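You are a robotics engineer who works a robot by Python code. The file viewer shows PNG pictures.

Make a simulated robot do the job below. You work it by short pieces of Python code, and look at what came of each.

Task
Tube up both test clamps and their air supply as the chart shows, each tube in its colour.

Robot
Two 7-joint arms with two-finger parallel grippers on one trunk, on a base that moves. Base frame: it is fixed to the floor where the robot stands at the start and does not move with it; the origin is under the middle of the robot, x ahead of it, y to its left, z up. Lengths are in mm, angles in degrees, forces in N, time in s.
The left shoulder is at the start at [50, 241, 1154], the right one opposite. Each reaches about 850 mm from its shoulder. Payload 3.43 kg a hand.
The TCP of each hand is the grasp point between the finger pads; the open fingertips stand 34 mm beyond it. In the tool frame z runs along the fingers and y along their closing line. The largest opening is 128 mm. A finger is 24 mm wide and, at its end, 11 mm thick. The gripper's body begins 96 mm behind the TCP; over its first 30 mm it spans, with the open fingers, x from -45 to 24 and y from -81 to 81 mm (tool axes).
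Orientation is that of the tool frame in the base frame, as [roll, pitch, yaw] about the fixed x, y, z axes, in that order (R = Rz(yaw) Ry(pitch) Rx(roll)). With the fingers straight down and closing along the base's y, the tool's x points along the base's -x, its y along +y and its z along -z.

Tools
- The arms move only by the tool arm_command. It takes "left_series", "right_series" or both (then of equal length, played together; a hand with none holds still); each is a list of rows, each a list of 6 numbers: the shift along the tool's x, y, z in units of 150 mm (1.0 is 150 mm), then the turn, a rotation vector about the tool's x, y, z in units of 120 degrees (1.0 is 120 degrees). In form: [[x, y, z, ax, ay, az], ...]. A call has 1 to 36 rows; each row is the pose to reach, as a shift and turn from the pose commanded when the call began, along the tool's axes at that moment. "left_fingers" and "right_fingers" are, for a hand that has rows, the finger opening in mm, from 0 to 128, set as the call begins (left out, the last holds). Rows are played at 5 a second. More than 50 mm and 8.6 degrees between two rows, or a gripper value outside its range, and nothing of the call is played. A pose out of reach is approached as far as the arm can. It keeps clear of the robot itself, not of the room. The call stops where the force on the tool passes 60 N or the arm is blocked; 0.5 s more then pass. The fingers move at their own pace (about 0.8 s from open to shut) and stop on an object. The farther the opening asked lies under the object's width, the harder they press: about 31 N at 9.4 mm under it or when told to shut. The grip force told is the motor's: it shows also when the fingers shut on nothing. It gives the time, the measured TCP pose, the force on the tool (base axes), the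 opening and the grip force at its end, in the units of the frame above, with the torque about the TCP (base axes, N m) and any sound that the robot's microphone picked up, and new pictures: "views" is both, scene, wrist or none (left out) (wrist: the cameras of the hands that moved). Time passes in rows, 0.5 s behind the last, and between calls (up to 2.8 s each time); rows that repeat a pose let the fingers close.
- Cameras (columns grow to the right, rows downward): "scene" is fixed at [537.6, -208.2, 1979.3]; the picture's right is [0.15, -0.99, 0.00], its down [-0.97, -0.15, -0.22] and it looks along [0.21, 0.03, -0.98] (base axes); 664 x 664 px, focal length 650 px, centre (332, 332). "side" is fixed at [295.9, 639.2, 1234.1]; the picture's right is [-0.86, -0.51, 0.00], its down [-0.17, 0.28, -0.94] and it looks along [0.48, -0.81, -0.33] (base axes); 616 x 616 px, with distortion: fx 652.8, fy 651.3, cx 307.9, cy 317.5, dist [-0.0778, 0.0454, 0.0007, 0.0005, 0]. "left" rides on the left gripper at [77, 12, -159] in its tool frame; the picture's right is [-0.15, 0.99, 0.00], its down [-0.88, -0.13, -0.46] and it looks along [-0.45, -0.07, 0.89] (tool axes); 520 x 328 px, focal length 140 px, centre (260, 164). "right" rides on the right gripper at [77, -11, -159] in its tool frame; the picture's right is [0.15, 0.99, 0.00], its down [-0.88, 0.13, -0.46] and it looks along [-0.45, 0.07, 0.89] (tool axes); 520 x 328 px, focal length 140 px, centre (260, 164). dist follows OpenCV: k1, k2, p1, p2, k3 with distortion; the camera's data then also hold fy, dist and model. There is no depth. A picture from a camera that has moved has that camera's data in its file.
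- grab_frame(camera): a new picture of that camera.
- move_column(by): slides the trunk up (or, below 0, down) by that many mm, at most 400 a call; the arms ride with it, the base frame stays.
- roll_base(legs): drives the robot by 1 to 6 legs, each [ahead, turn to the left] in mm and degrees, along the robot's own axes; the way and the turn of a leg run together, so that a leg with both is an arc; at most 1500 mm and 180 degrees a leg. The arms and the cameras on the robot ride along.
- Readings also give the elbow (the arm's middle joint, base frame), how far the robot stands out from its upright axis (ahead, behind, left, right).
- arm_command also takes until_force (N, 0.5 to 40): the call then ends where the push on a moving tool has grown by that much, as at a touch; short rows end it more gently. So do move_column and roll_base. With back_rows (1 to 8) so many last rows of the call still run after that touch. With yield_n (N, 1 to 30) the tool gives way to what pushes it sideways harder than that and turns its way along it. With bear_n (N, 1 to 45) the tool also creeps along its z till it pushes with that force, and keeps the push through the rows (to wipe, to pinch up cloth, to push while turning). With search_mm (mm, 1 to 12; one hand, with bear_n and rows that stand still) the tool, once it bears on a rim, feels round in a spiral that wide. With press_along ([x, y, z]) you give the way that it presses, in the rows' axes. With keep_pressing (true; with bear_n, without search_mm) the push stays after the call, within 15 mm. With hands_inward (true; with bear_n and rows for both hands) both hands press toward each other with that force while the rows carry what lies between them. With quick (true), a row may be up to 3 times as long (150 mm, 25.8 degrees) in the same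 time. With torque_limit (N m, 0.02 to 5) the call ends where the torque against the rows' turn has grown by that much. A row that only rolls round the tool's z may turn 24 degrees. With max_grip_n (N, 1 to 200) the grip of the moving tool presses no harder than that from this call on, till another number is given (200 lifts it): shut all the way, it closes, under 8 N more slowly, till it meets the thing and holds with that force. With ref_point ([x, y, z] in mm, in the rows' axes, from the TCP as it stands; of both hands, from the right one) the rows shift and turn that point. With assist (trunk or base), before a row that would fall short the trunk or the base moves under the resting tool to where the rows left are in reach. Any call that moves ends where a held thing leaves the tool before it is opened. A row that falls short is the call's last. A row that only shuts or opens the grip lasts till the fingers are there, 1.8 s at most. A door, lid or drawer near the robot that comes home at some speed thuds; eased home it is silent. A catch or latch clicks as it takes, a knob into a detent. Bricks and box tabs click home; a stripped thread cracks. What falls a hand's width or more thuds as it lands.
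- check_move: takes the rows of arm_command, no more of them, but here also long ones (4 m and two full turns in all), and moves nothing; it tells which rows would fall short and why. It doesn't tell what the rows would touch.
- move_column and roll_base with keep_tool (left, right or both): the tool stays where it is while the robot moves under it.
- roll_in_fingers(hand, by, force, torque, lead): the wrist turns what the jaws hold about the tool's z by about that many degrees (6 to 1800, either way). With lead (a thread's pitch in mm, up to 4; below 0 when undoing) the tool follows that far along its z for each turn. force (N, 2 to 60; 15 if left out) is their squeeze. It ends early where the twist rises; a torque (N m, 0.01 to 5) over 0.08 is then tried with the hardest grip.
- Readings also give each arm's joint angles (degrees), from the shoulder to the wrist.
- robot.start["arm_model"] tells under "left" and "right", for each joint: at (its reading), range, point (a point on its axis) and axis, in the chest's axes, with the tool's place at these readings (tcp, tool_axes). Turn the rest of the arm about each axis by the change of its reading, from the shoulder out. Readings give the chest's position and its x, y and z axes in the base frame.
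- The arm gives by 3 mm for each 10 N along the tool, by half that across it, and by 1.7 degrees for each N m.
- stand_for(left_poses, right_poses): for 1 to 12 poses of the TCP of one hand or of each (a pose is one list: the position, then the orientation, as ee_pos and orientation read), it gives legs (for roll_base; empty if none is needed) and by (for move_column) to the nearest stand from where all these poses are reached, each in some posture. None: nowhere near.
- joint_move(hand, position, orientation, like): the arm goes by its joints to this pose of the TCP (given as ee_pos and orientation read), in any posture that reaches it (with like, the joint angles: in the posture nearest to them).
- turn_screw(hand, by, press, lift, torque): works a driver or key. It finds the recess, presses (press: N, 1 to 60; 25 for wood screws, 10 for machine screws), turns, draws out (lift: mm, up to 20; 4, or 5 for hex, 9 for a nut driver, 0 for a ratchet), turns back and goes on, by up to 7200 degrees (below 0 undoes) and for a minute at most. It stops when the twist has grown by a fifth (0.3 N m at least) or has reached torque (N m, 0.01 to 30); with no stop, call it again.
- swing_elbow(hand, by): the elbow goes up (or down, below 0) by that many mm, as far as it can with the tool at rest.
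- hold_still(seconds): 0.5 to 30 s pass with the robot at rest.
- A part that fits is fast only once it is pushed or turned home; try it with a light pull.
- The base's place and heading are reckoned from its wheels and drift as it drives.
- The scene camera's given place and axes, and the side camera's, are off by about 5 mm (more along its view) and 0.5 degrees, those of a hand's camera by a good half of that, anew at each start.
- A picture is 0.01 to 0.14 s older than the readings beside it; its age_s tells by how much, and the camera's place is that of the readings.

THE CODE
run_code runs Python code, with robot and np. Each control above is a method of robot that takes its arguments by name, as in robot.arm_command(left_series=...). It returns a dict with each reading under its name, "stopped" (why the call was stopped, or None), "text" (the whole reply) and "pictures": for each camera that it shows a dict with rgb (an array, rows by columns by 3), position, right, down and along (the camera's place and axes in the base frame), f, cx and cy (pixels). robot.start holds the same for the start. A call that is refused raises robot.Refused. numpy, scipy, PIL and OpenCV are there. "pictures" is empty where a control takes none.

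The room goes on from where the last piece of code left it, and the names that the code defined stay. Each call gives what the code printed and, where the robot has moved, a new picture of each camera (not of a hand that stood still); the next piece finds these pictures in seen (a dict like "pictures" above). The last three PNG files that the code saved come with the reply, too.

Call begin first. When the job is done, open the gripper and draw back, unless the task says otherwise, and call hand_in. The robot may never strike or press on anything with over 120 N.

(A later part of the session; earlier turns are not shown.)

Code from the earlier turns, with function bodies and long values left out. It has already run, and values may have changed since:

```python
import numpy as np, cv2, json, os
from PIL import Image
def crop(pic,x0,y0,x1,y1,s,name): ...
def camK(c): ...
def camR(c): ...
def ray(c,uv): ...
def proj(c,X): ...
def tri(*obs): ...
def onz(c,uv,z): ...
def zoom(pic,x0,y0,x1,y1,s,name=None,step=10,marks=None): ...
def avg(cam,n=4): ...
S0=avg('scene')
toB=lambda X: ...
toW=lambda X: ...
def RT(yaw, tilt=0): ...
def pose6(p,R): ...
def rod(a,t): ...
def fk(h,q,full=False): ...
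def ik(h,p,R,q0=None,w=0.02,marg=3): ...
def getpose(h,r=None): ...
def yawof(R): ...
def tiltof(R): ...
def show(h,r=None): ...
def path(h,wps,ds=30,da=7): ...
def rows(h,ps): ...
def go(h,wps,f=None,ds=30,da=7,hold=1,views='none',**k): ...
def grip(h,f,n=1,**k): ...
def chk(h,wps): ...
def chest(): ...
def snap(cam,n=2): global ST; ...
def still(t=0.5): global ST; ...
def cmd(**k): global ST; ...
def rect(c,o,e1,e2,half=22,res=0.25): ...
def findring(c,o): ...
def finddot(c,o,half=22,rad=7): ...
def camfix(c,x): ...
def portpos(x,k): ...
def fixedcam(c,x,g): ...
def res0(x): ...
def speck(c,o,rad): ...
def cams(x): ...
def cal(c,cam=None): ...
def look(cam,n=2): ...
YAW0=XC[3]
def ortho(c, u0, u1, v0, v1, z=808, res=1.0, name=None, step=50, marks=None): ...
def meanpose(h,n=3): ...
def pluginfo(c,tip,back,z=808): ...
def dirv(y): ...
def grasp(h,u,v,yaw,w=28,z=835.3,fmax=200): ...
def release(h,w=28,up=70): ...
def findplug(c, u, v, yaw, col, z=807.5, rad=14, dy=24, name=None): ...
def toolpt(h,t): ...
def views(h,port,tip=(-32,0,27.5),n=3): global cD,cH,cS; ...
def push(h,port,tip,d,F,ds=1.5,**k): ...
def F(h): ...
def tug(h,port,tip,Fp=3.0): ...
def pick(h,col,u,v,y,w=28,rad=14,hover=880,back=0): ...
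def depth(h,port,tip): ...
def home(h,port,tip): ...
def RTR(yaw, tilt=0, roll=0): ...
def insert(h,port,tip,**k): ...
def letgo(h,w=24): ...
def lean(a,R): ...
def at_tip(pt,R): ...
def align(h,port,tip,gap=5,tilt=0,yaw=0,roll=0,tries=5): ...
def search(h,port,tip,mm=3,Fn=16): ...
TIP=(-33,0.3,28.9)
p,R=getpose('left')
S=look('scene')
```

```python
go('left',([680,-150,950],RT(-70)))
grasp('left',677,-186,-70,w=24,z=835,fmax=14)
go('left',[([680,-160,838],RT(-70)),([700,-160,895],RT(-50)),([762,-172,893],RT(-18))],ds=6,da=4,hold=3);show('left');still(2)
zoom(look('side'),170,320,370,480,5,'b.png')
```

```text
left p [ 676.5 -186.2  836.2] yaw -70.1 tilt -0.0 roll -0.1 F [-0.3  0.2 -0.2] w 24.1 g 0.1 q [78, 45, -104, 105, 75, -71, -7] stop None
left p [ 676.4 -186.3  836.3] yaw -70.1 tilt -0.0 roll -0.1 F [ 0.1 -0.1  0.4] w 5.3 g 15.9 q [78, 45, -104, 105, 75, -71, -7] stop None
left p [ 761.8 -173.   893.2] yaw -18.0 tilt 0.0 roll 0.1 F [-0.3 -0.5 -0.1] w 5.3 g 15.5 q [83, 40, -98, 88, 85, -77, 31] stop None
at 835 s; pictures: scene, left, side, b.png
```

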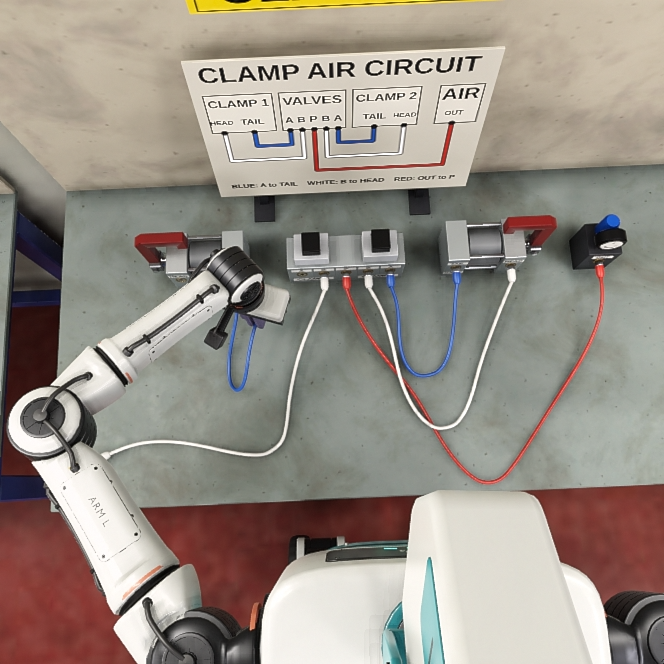

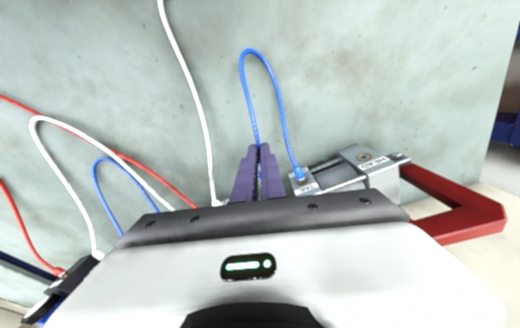

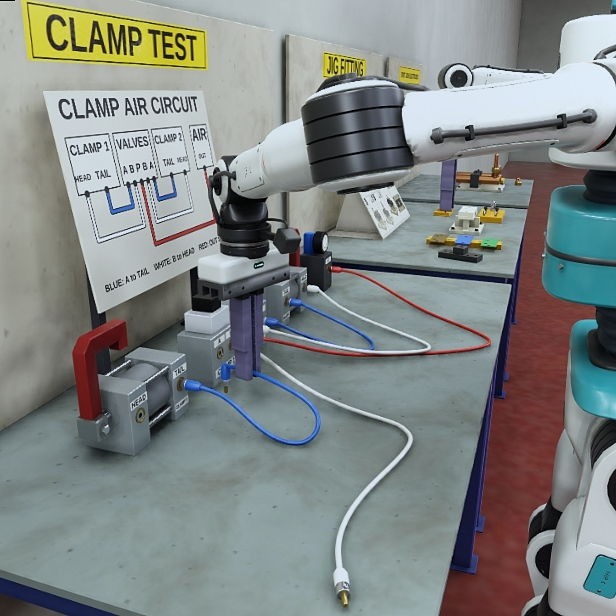

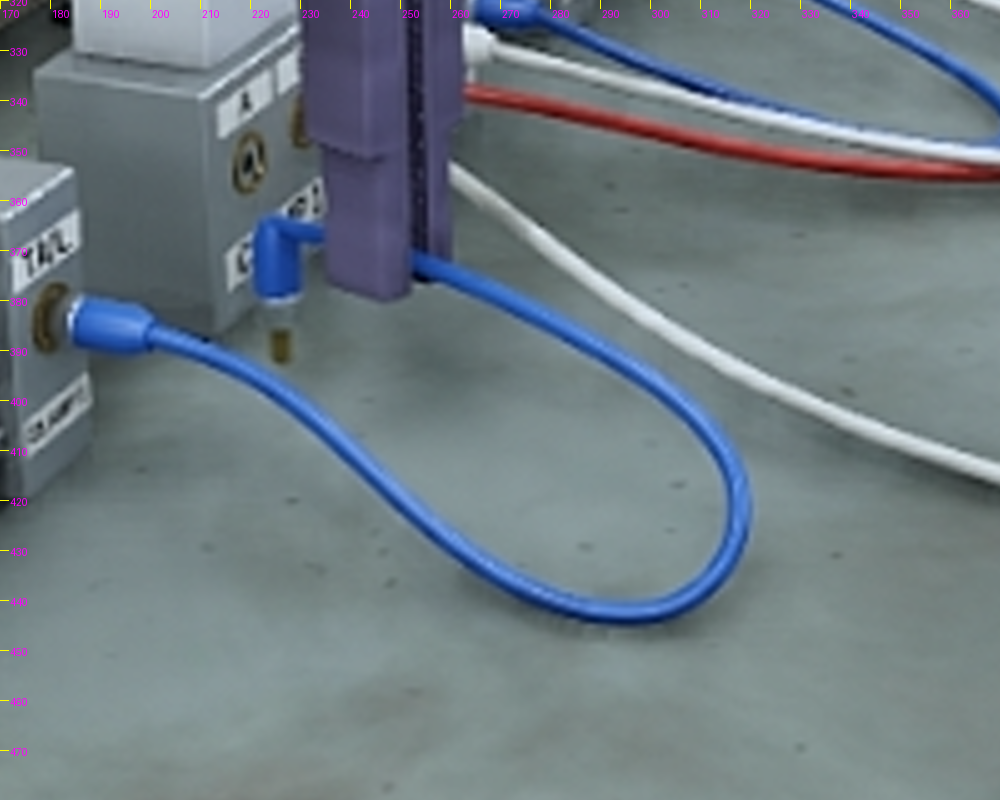

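```python
R=RT(-18)
go('left',[([766,-174,884],R),([756,-173,877],R),([742,-172,871],R),([728,-171,858],R),([719,-170,845],R),([716,-170,836.5],R)],ds=3,hold=3);show('left')
still(3)
zoom(look('side'),170,320,370,480,5,'b.png')
grip('left',22,n=4)
go('left',[([716,-170,900],R),([680,-50,1000],RT(-20)),([620,200,1080],RT(-30))],hold=2)
S=look('scene');ortho(S,480,880,-350,50,807.5,0.4,'a.png',step=20)
```

```text
left p [ 716.4 -169.7  836.5] yaw -18.0 tilt 0.0 roll 0.1 F [ 0.6 -0.2  0.2] w 5.3 g 15.6 q [76, 44, -101, 96, 78, -71, 37] stop None
at 852 s; pictures: scene, left, side, b.png, a.png
```

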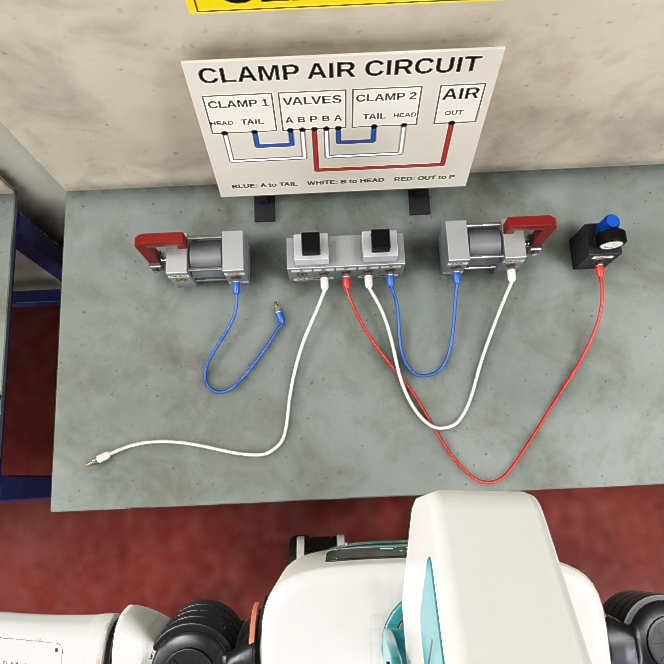

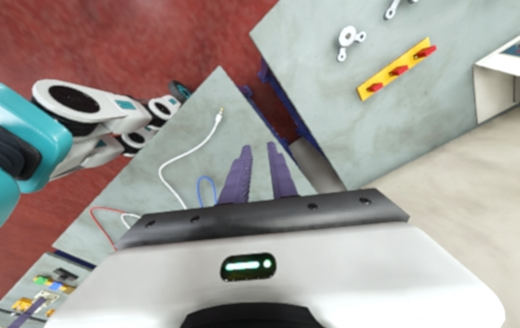

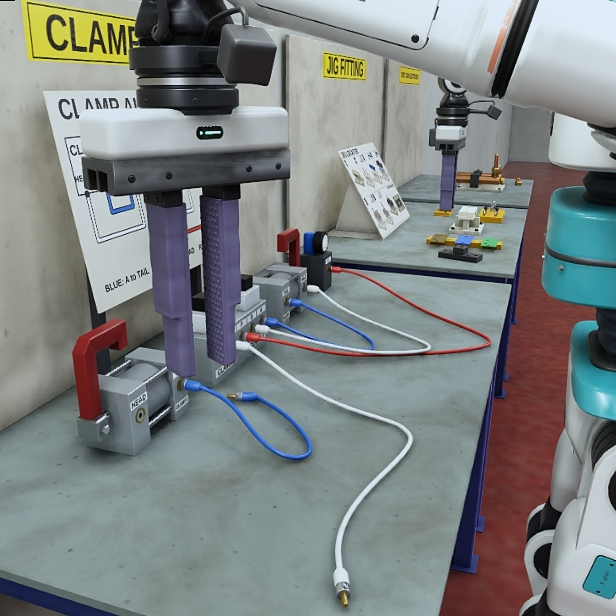

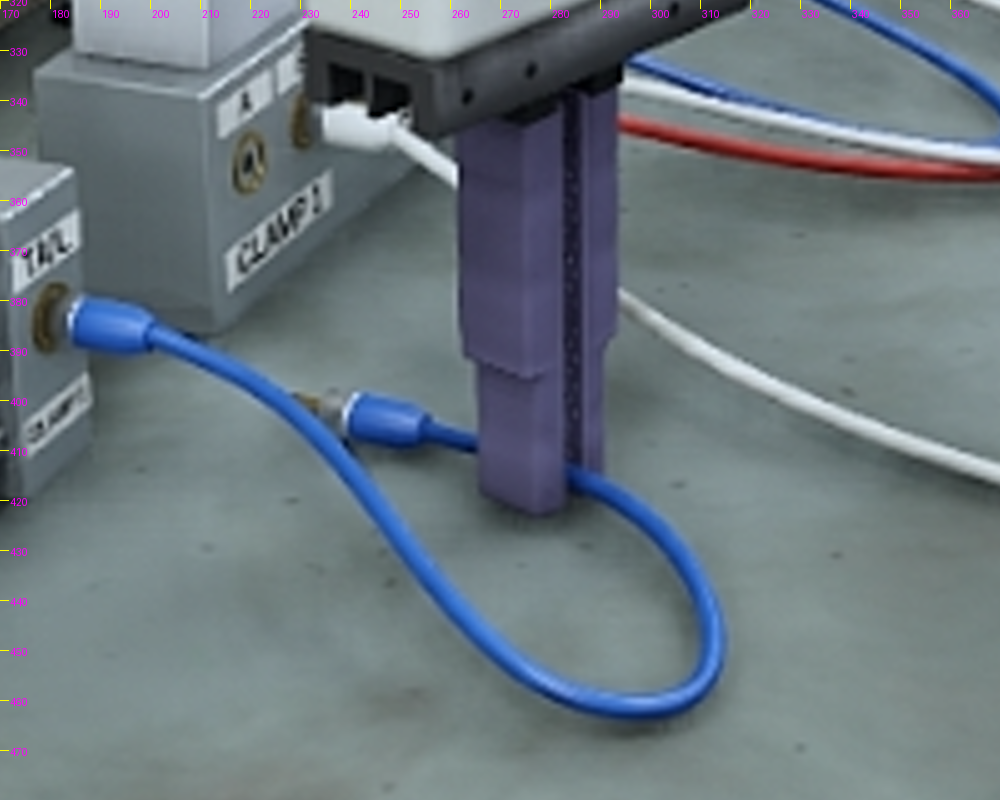

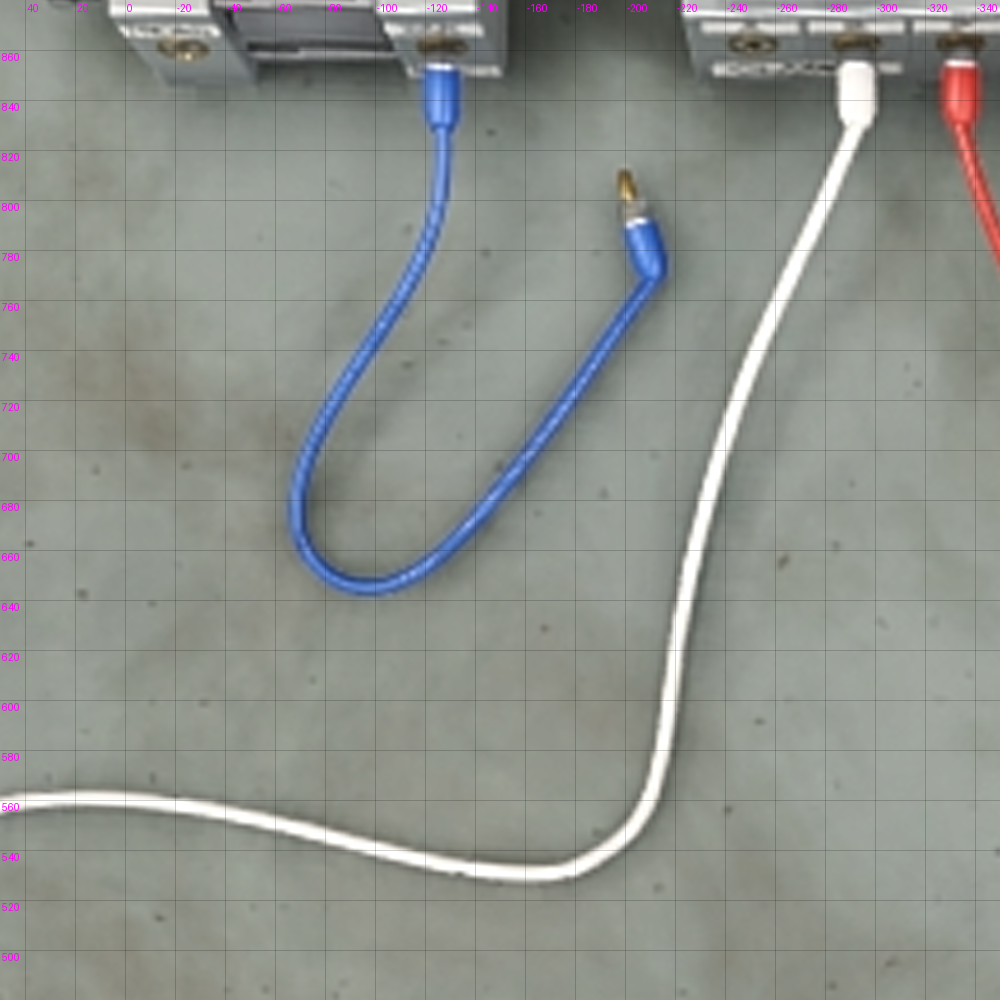

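```python
go('left',([720,-150,980],RT(10)))
p,Y=pick('left','blue',781,-208,16,w=26)
go('left',[(p+[0,0,25],RT(Y)),([785,-230,882],RT(5)),([795,-253,879],RT(YAW0))],ds=10,hold=3);show('left')
views('left','A1',(-32,0,28))
```

```text
plug 781.0 -208.0 yaw 17 score 2074
plug 782.0 -208.5 yaw 18 score 1615
left p [ 781.7 -208.1  833.5] yaw 17.5 tilt 0.3 roll -0.1 F [ 0.2  0.1 -0.3] w 26.4 g 0.0 q [77, 30, -99, 76, 82, -72, 66] stop None
left p [ 781.9 -208.   833.6] yaw 17.8 tilt -0.0 roll 0.0 F [ 0.2 -0.7 -0.2] w 13.0 g 30.9 q [77, 30, -99, 76, 82, -72, 66] stop None
left p [ 796.5 -254.8  879.7] yaw 0.2 tilt -0.2 roll 0.0 F [ 0.4 -0.1 -0.3] w 13.0 g 30.8 q [81, 24, -97, 73, 85, -77, 51] stop None
left pred tip [261.5 171.6] port [264.2 181.7]
side pred tip [231.7 353. ] port [219.7 352.6]
scene pred tip [302.9 284.3] port [301.7 274. ]
at 865 s; pictures: scene, left, side, c.png, a.png
```

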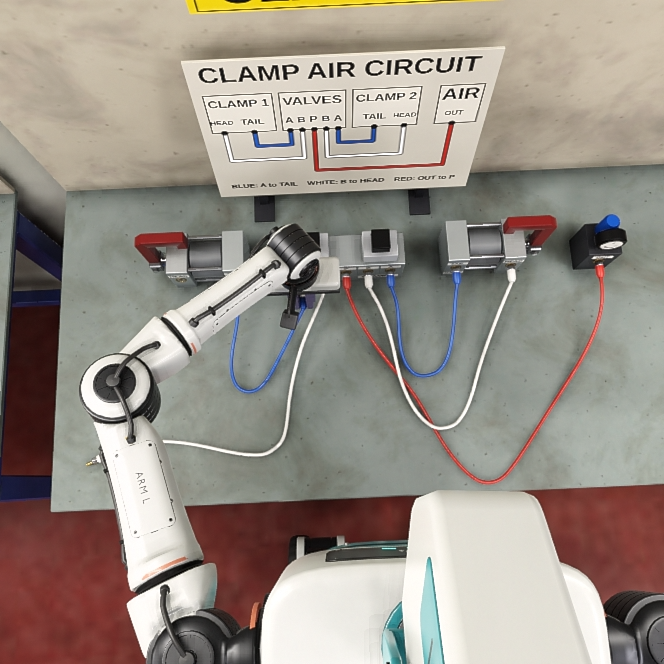

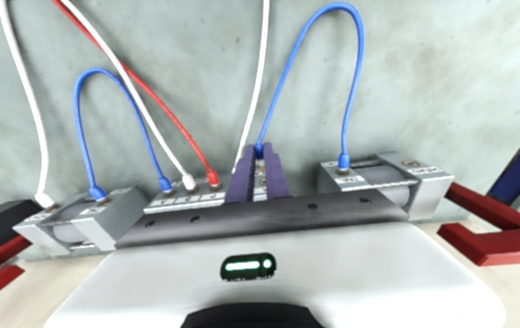

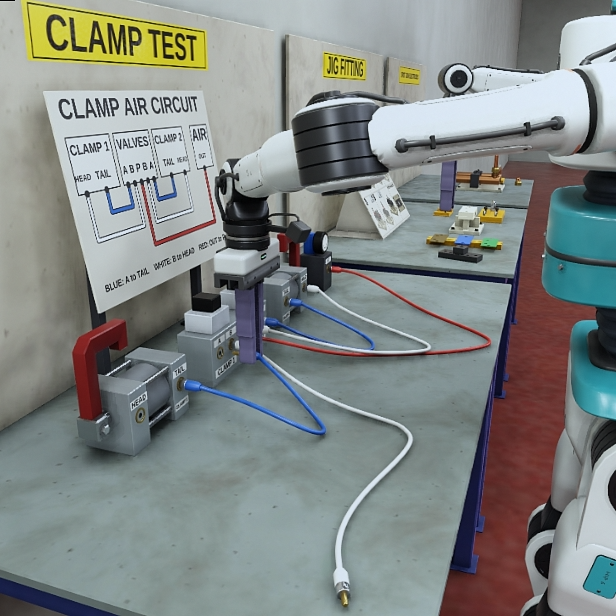

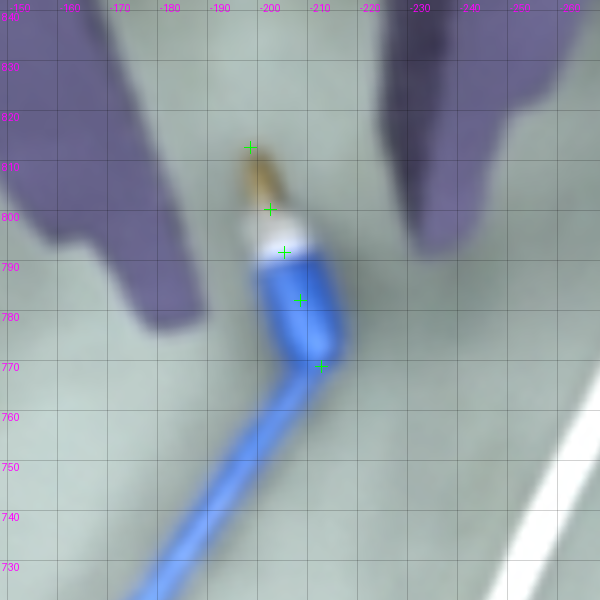

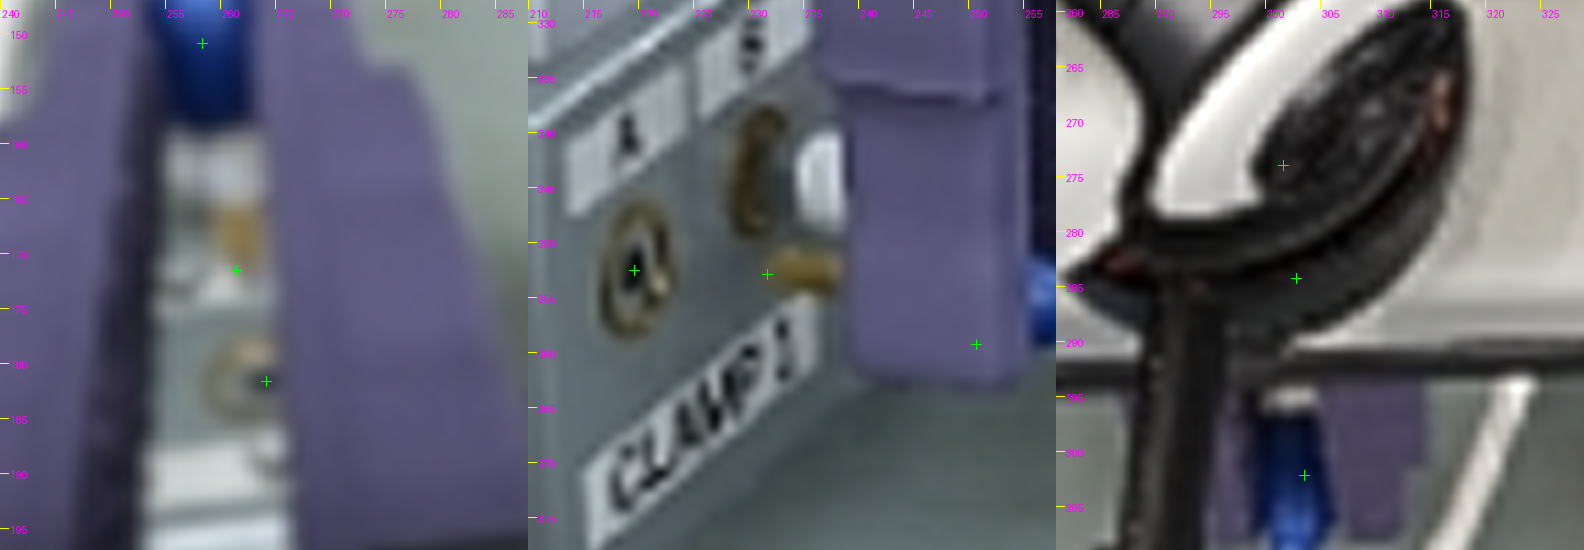

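```python
def insert2(h,port,tip,**k):
    if insert(h,port,tip,**k):return True
    d=depth(h,port,tip)
    if 1.0<d<4.5:
        push(h,port,tip,14,8,ds=1)
        if depth(h,port,tip)>4.5:return home(h,port,tip)
    return False
TIP=(-32,0.3,26.8)
ok=insert2('left','A1',TIP)
views('left','A1',TIP)
```

```text
align err [-0.7 -0.1 -0. ] 0
left p [ 811.5 -253.6  876.6] yaw 0.3 tilt 0.4 roll -0.0 F [-0.1 -0.5  0.5] w 13.0 g 30.9 q [80, 22, -97, 68, 85, -77, 48] stop None
  >> ["stopped in row 18 (left hand): the force on the tool changed by as much as was asked; the commanded pose now lies on the row's line, as far along as the tool got"]
tip-port [ 9.1 -0.1  0.5]
left p [ 825.3 -253.6  877.1] yaw 0.2 tilt 0.4 roll -0.0 F [ 0.2 -0.5 -0.6] w 13.0 g 31.4 q [80, 20, -96, 63, 86, -77, 45] stop stopped in row 18 (left hand): the force on the tool changed by as much as was asked; the commanded pose now lies on the row's line, as far along as the tool got
  >> ['heard: snap']
tip-port [15.   0.7  0.3]
left p [ 831.6 -252.8  877.4] yaw 0.3 tilt -0.4 roll -0.0 F [-10.9  -0.2   3.6] w 13.0 g 30.6 q [80, 18, -95, 59, 86, -78, 42] stop None
snap True
  depth 15.0 [-4.5 -0.8  1.2]
  depth 15.0 [-0.2  0.5  1.6]
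  depth 15.0 [ 2.6 -2.3 -0.2]
  depth 15.0 [ 2.7 -2.4 -0.4]
  depth 15.0 [ 4.8 -2.2 -0.3]
holds True
left pred tip [262.5 172.2] port [260.7 163.4]
side pred tip [210.9 351.2] port [219.7 352.6]
scene pred tip [301.1 266.1] port [301.7 274. ]
at 878 s; pictures: scene, left, side, a.png
```

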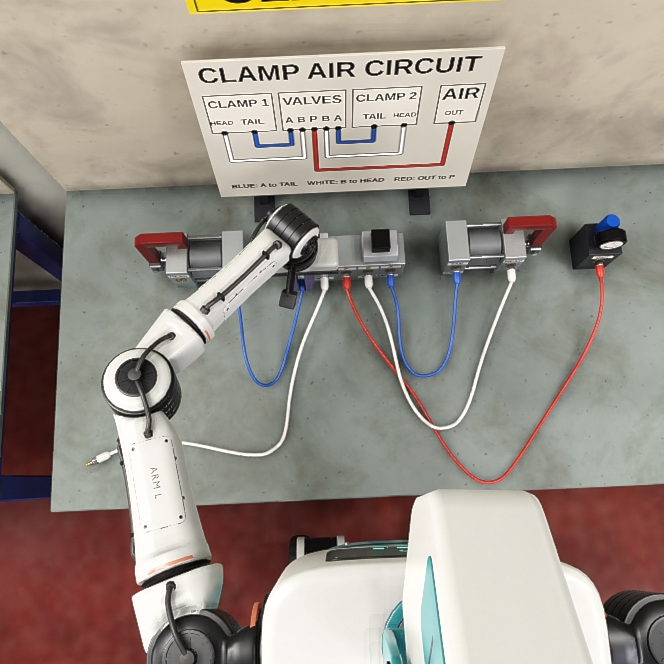

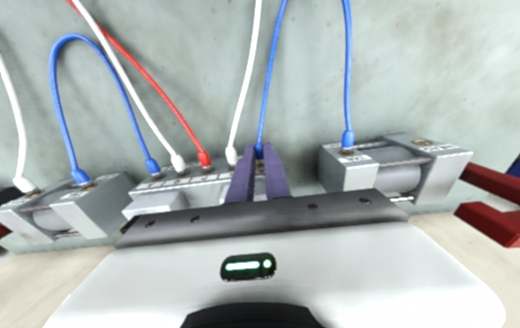

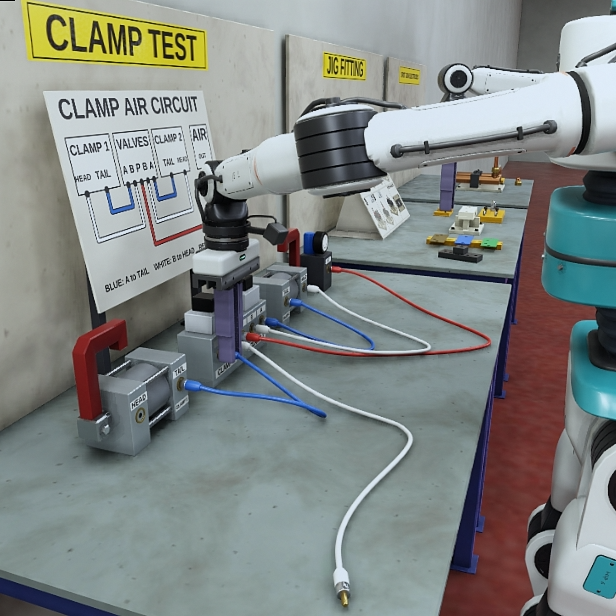

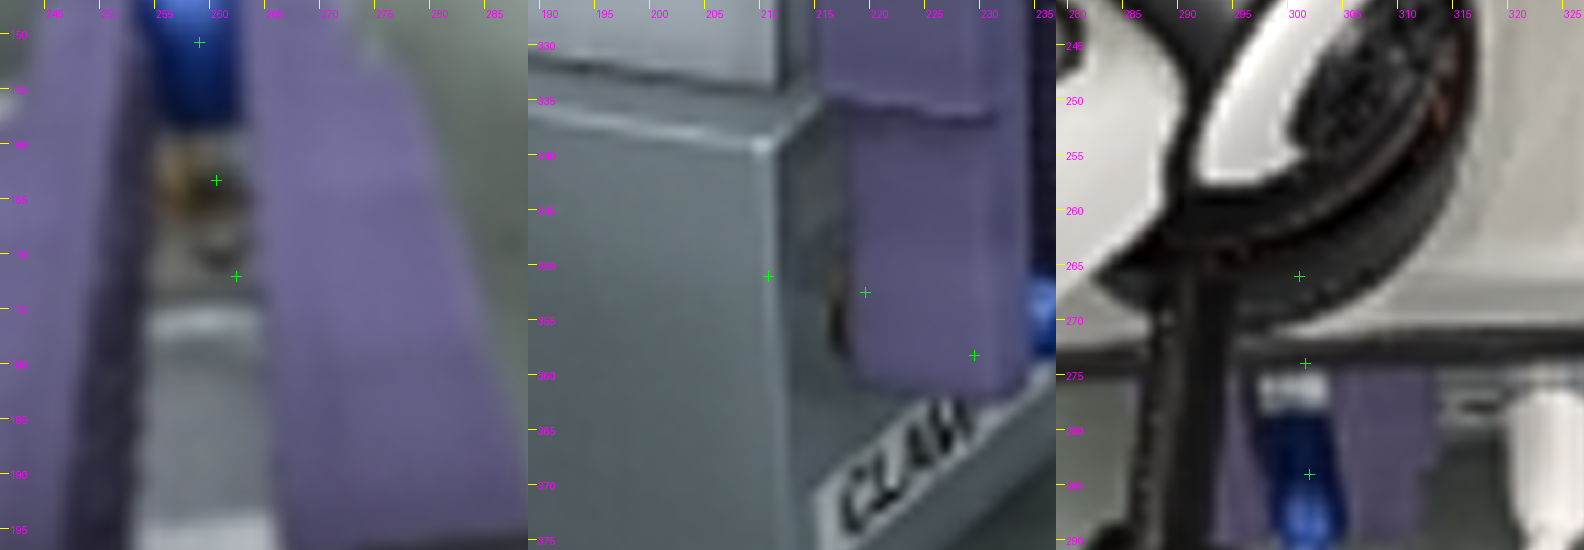

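```python
letgo('left')
go('left',[([700,-50,1000],RT(20)),([700,150,1050],RT(40))],hold=2)
S=look('scene')
chk('left',[([536,112,900],RT(115)),([536,112,835],RT(115))])
go('left',([560,112,950],RT(110)))
p,Y=pick('left','white',536,112,114,w=28)
go('left',[(p+[3,0,20],RT(Y)),([640,95,868],RT(70)),([740,30,876],RT(25)),([793,-33,879],RT(YAW0))],ds=10,da=5,hold=3);show('left')
views('left','H1',(-32,0,28))
```

```text
every row is in reach
plug 536.5 113.5 yaw 113 score 2128
plug 537.0 114.0 yaw 114 score 1822
left p [537.6 114.1 835.4] yaw 113.4 tilt 0.1 roll 0.0 F [ 0.9 -0.3  0. ] w 27.8 g 0.1 q [73, 98, -105, 110, 80, -59, 128] stop None
left p [537.7 114.1 835.3] yaw 113.9 tilt 0.2 roll -0.1 F [-0.3  0.7 -0.1] w 13.1 g 30.6 q [73, 98, -105, 110, 80, -59, 129] stop None
left p [794.3 -33.2 879.6] yaw 0.5 tilt 0.1 roll 0.1 F [-0.3  0.9  0.3] w 13.1 g 30.7 q [81, 49, -96, 74, 87, -76, 26] stop None
left pred tip [262.5 171.6] port [264.  182.1]
side pred tip [153.9 416.6] port [140. 415.]
scene pred tip [180.3 290.1] port [180.8 279.5]
at 904 s; pictures: scene, left, side, c.png, a.png
```

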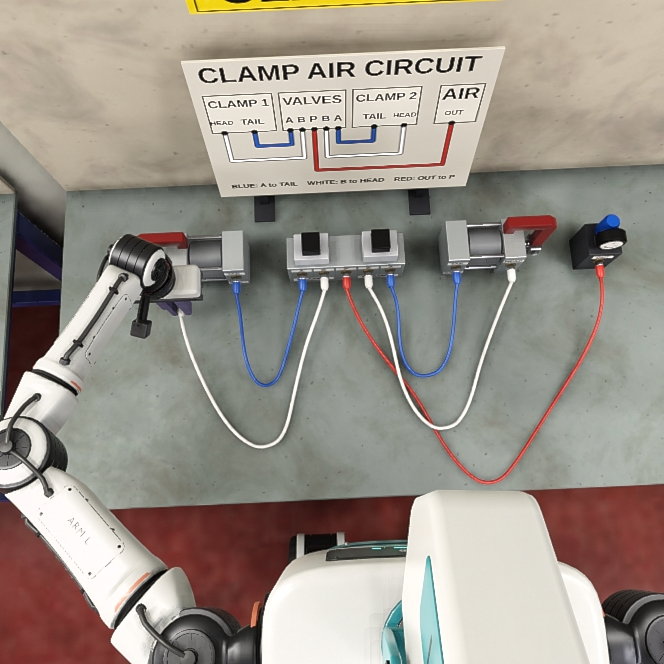

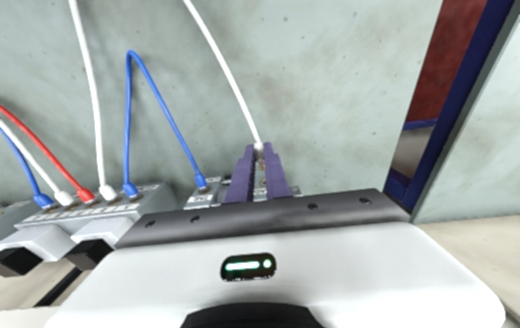

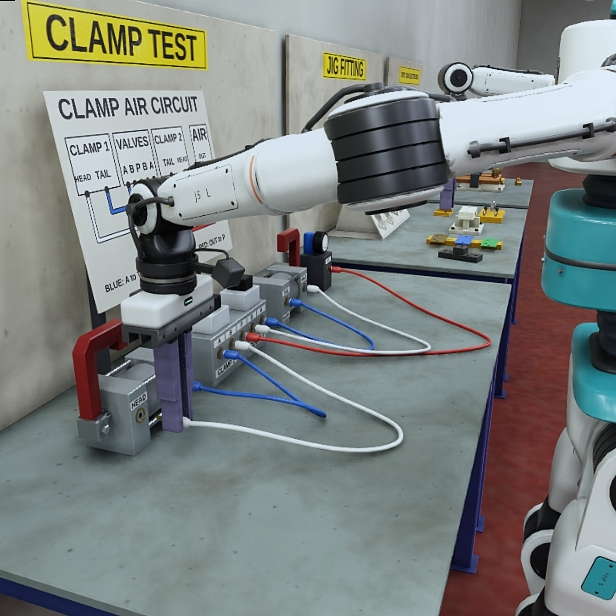

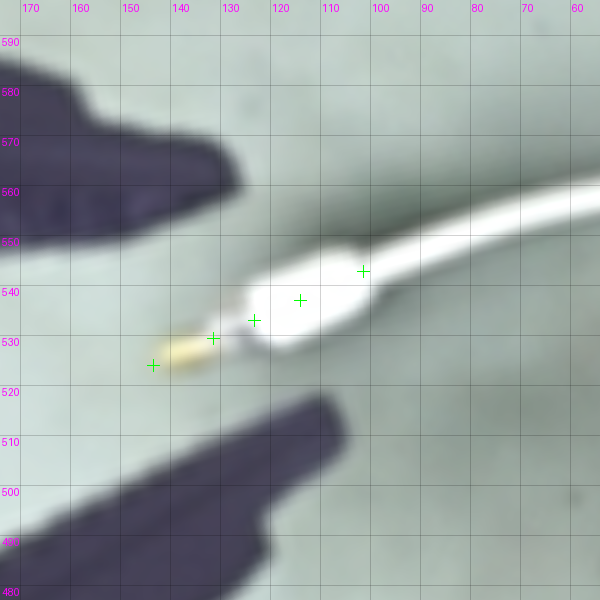

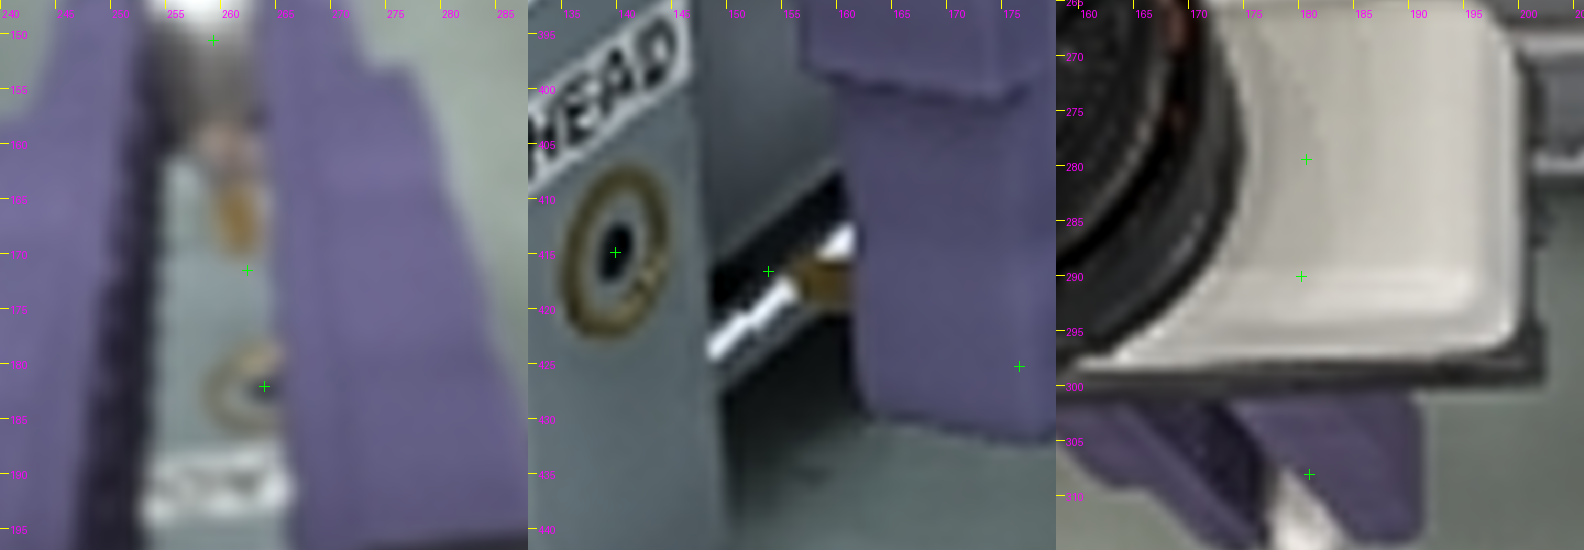

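```python
TIP=(-30,0,28.4)
ok=insert2('left','H1',TIP)
views('left','H1',TIP)
```

```text
align err [-1.5 -0.2  0. ] 0
left p [811.3 -33.3 878.4] yaw 0.0 tilt 0.2 roll 0.1 F [0.4 0.8 0.5] w 13.1 g 30.9 q [80, 46, -95, 68, 88, -76, 23] stop None
  >> ["stopped in row 17 (left hand): the force on the tool changed by as much as was asked; the commanded pose now lies on the row's line, as far along as the tool got"]
tip-port [ 6.7  0.2 -0.1]
left p [823.8 -33.1 878.5] yaw 0.3 tilt -0.3 roll 0.1 F [-1.2  0.5 -0.3] w 13.1 g 30.9 q [80, 43, -95, 62, 89, -77, 20] stop stopped in row 17 (left hand): the force on the tool changed by as much as was asked; the commanded pose now lies on the row's line, as far along as the tool got
  >> ['heard: snap']
tip-port [13.2  0.1 -1. ]
left p [830.9 -33.1 878.2] yaw 0.2 tilt -1.4 roll 0.1 F [-17.   -0.4   5.3] w 13.1 g 31.3 q [80, 40, -94, 56, 90, -78, 17] stop None
snap True
  depth 13.3 [-8.5  0.7  1.9]
  depth 13.2 [-3.1  1.1  1.3]
  depth 13.3 [-0.8  2.8  0.3]
  depth 13.6 [ 1.5  1.6 -0.5]
  depth 13.6 [3.4 2.1 0.9]
holds True
left pred tip [262.2 170.6] port [260.7 162.8]
side pred tip [130.7 413.6] port [140. 415.]
scene pred tip [180.7 272.5] port [180.8 279.5]
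at 918 s; pictures: scene, left, side, a.png
```

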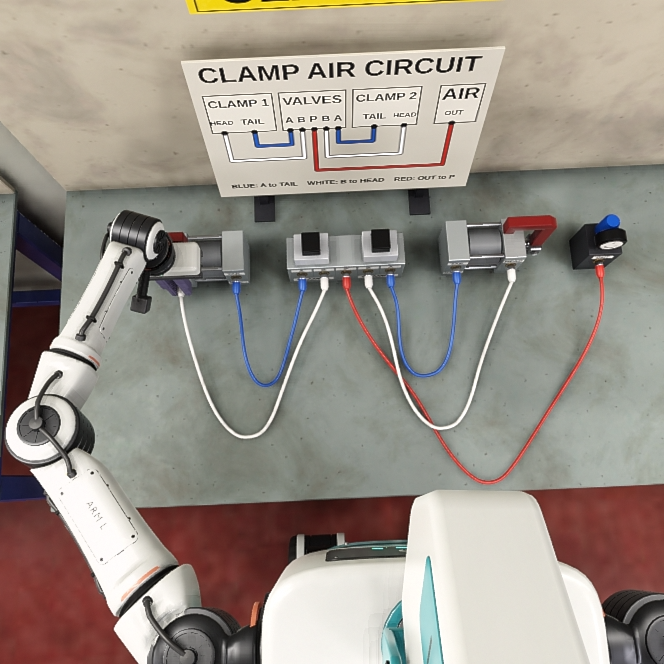

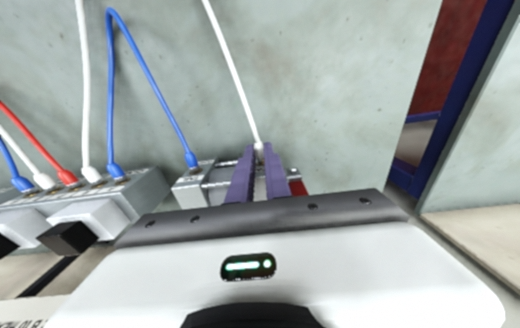

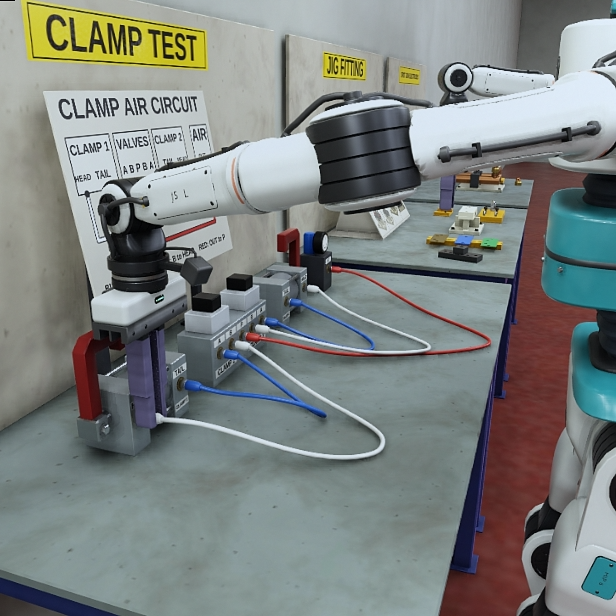

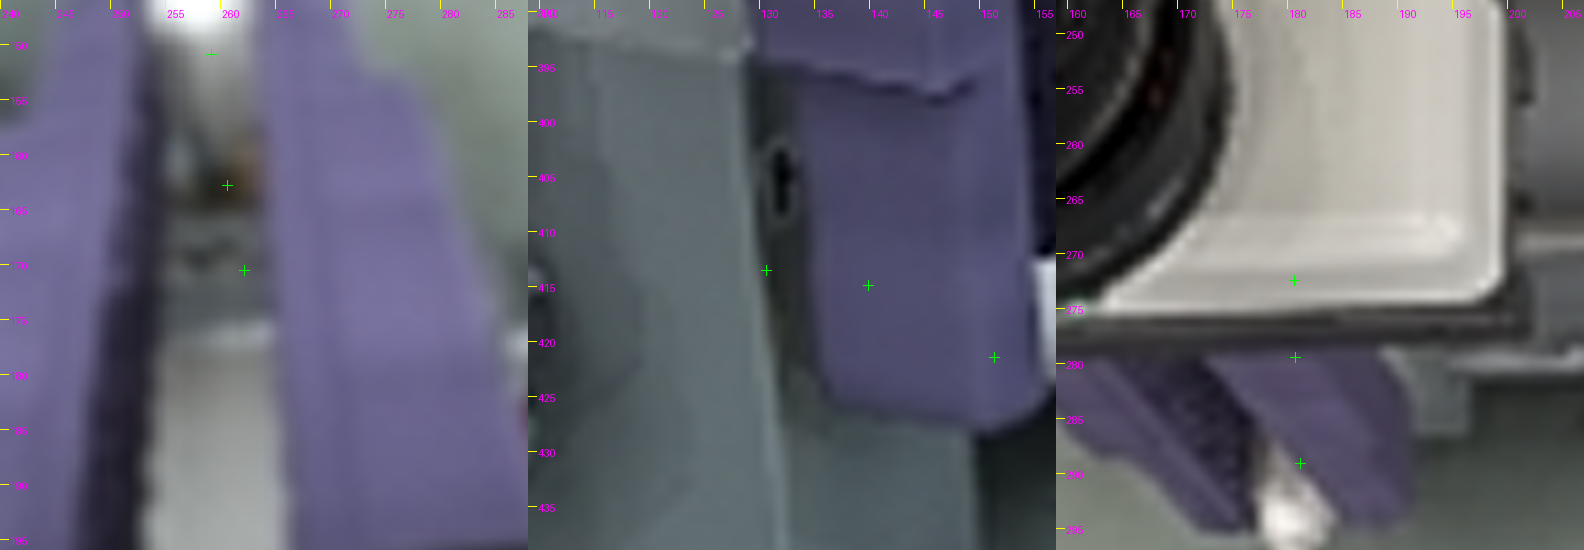

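```python
letgo('left')
go('left',[([680,0,1050],RT(-10)),([700,20,1220],RT(-50))],f=100,hold=2);show('left')
go('right',([580,-850,1080],RT(0)),f=100,hold=2);show('right')
still(5)
S=look('scene',4);D=look('side',4)
a=ortho(S,780,880,-400,10,850,0.27,step=20);b=ortho(S,780,880,-830,-420,850,0.27,step=20)
Image.fromarray(np.vstack([np.array(a)[:,:1510],np.array(b)[:,:1510]])).save('a.png')
zoom(D,110,230,360,450,6,'b.png',step=0)
Image.fromarray(np.vstack([S0['rgb'][30:300,100:650],S['rgb'][30:300,100:650]])).resize((1100,1080)).save('c.png')
```

```text
left p [ 701.1   21.3 1220. ] yaw -50.2 tilt 0.2 roll -0.5 F [ 0.1 -0.1 -0.3] w 99.9 g 0.0 q [124, 60, -96, 81, 104, -116, -27] stop None
right p [ 582.4 -848.2 1079.5] yaw -0.2 tilt 0.2 roll 0.0 F [-0.3  0.4 -0.4] w 100.1 g 0.1 q [88, 93, -71, 115, 97, -105, 23] stop None
at 931 s; pictures: scene, right, left, side, a.png, b.png, c.png
```

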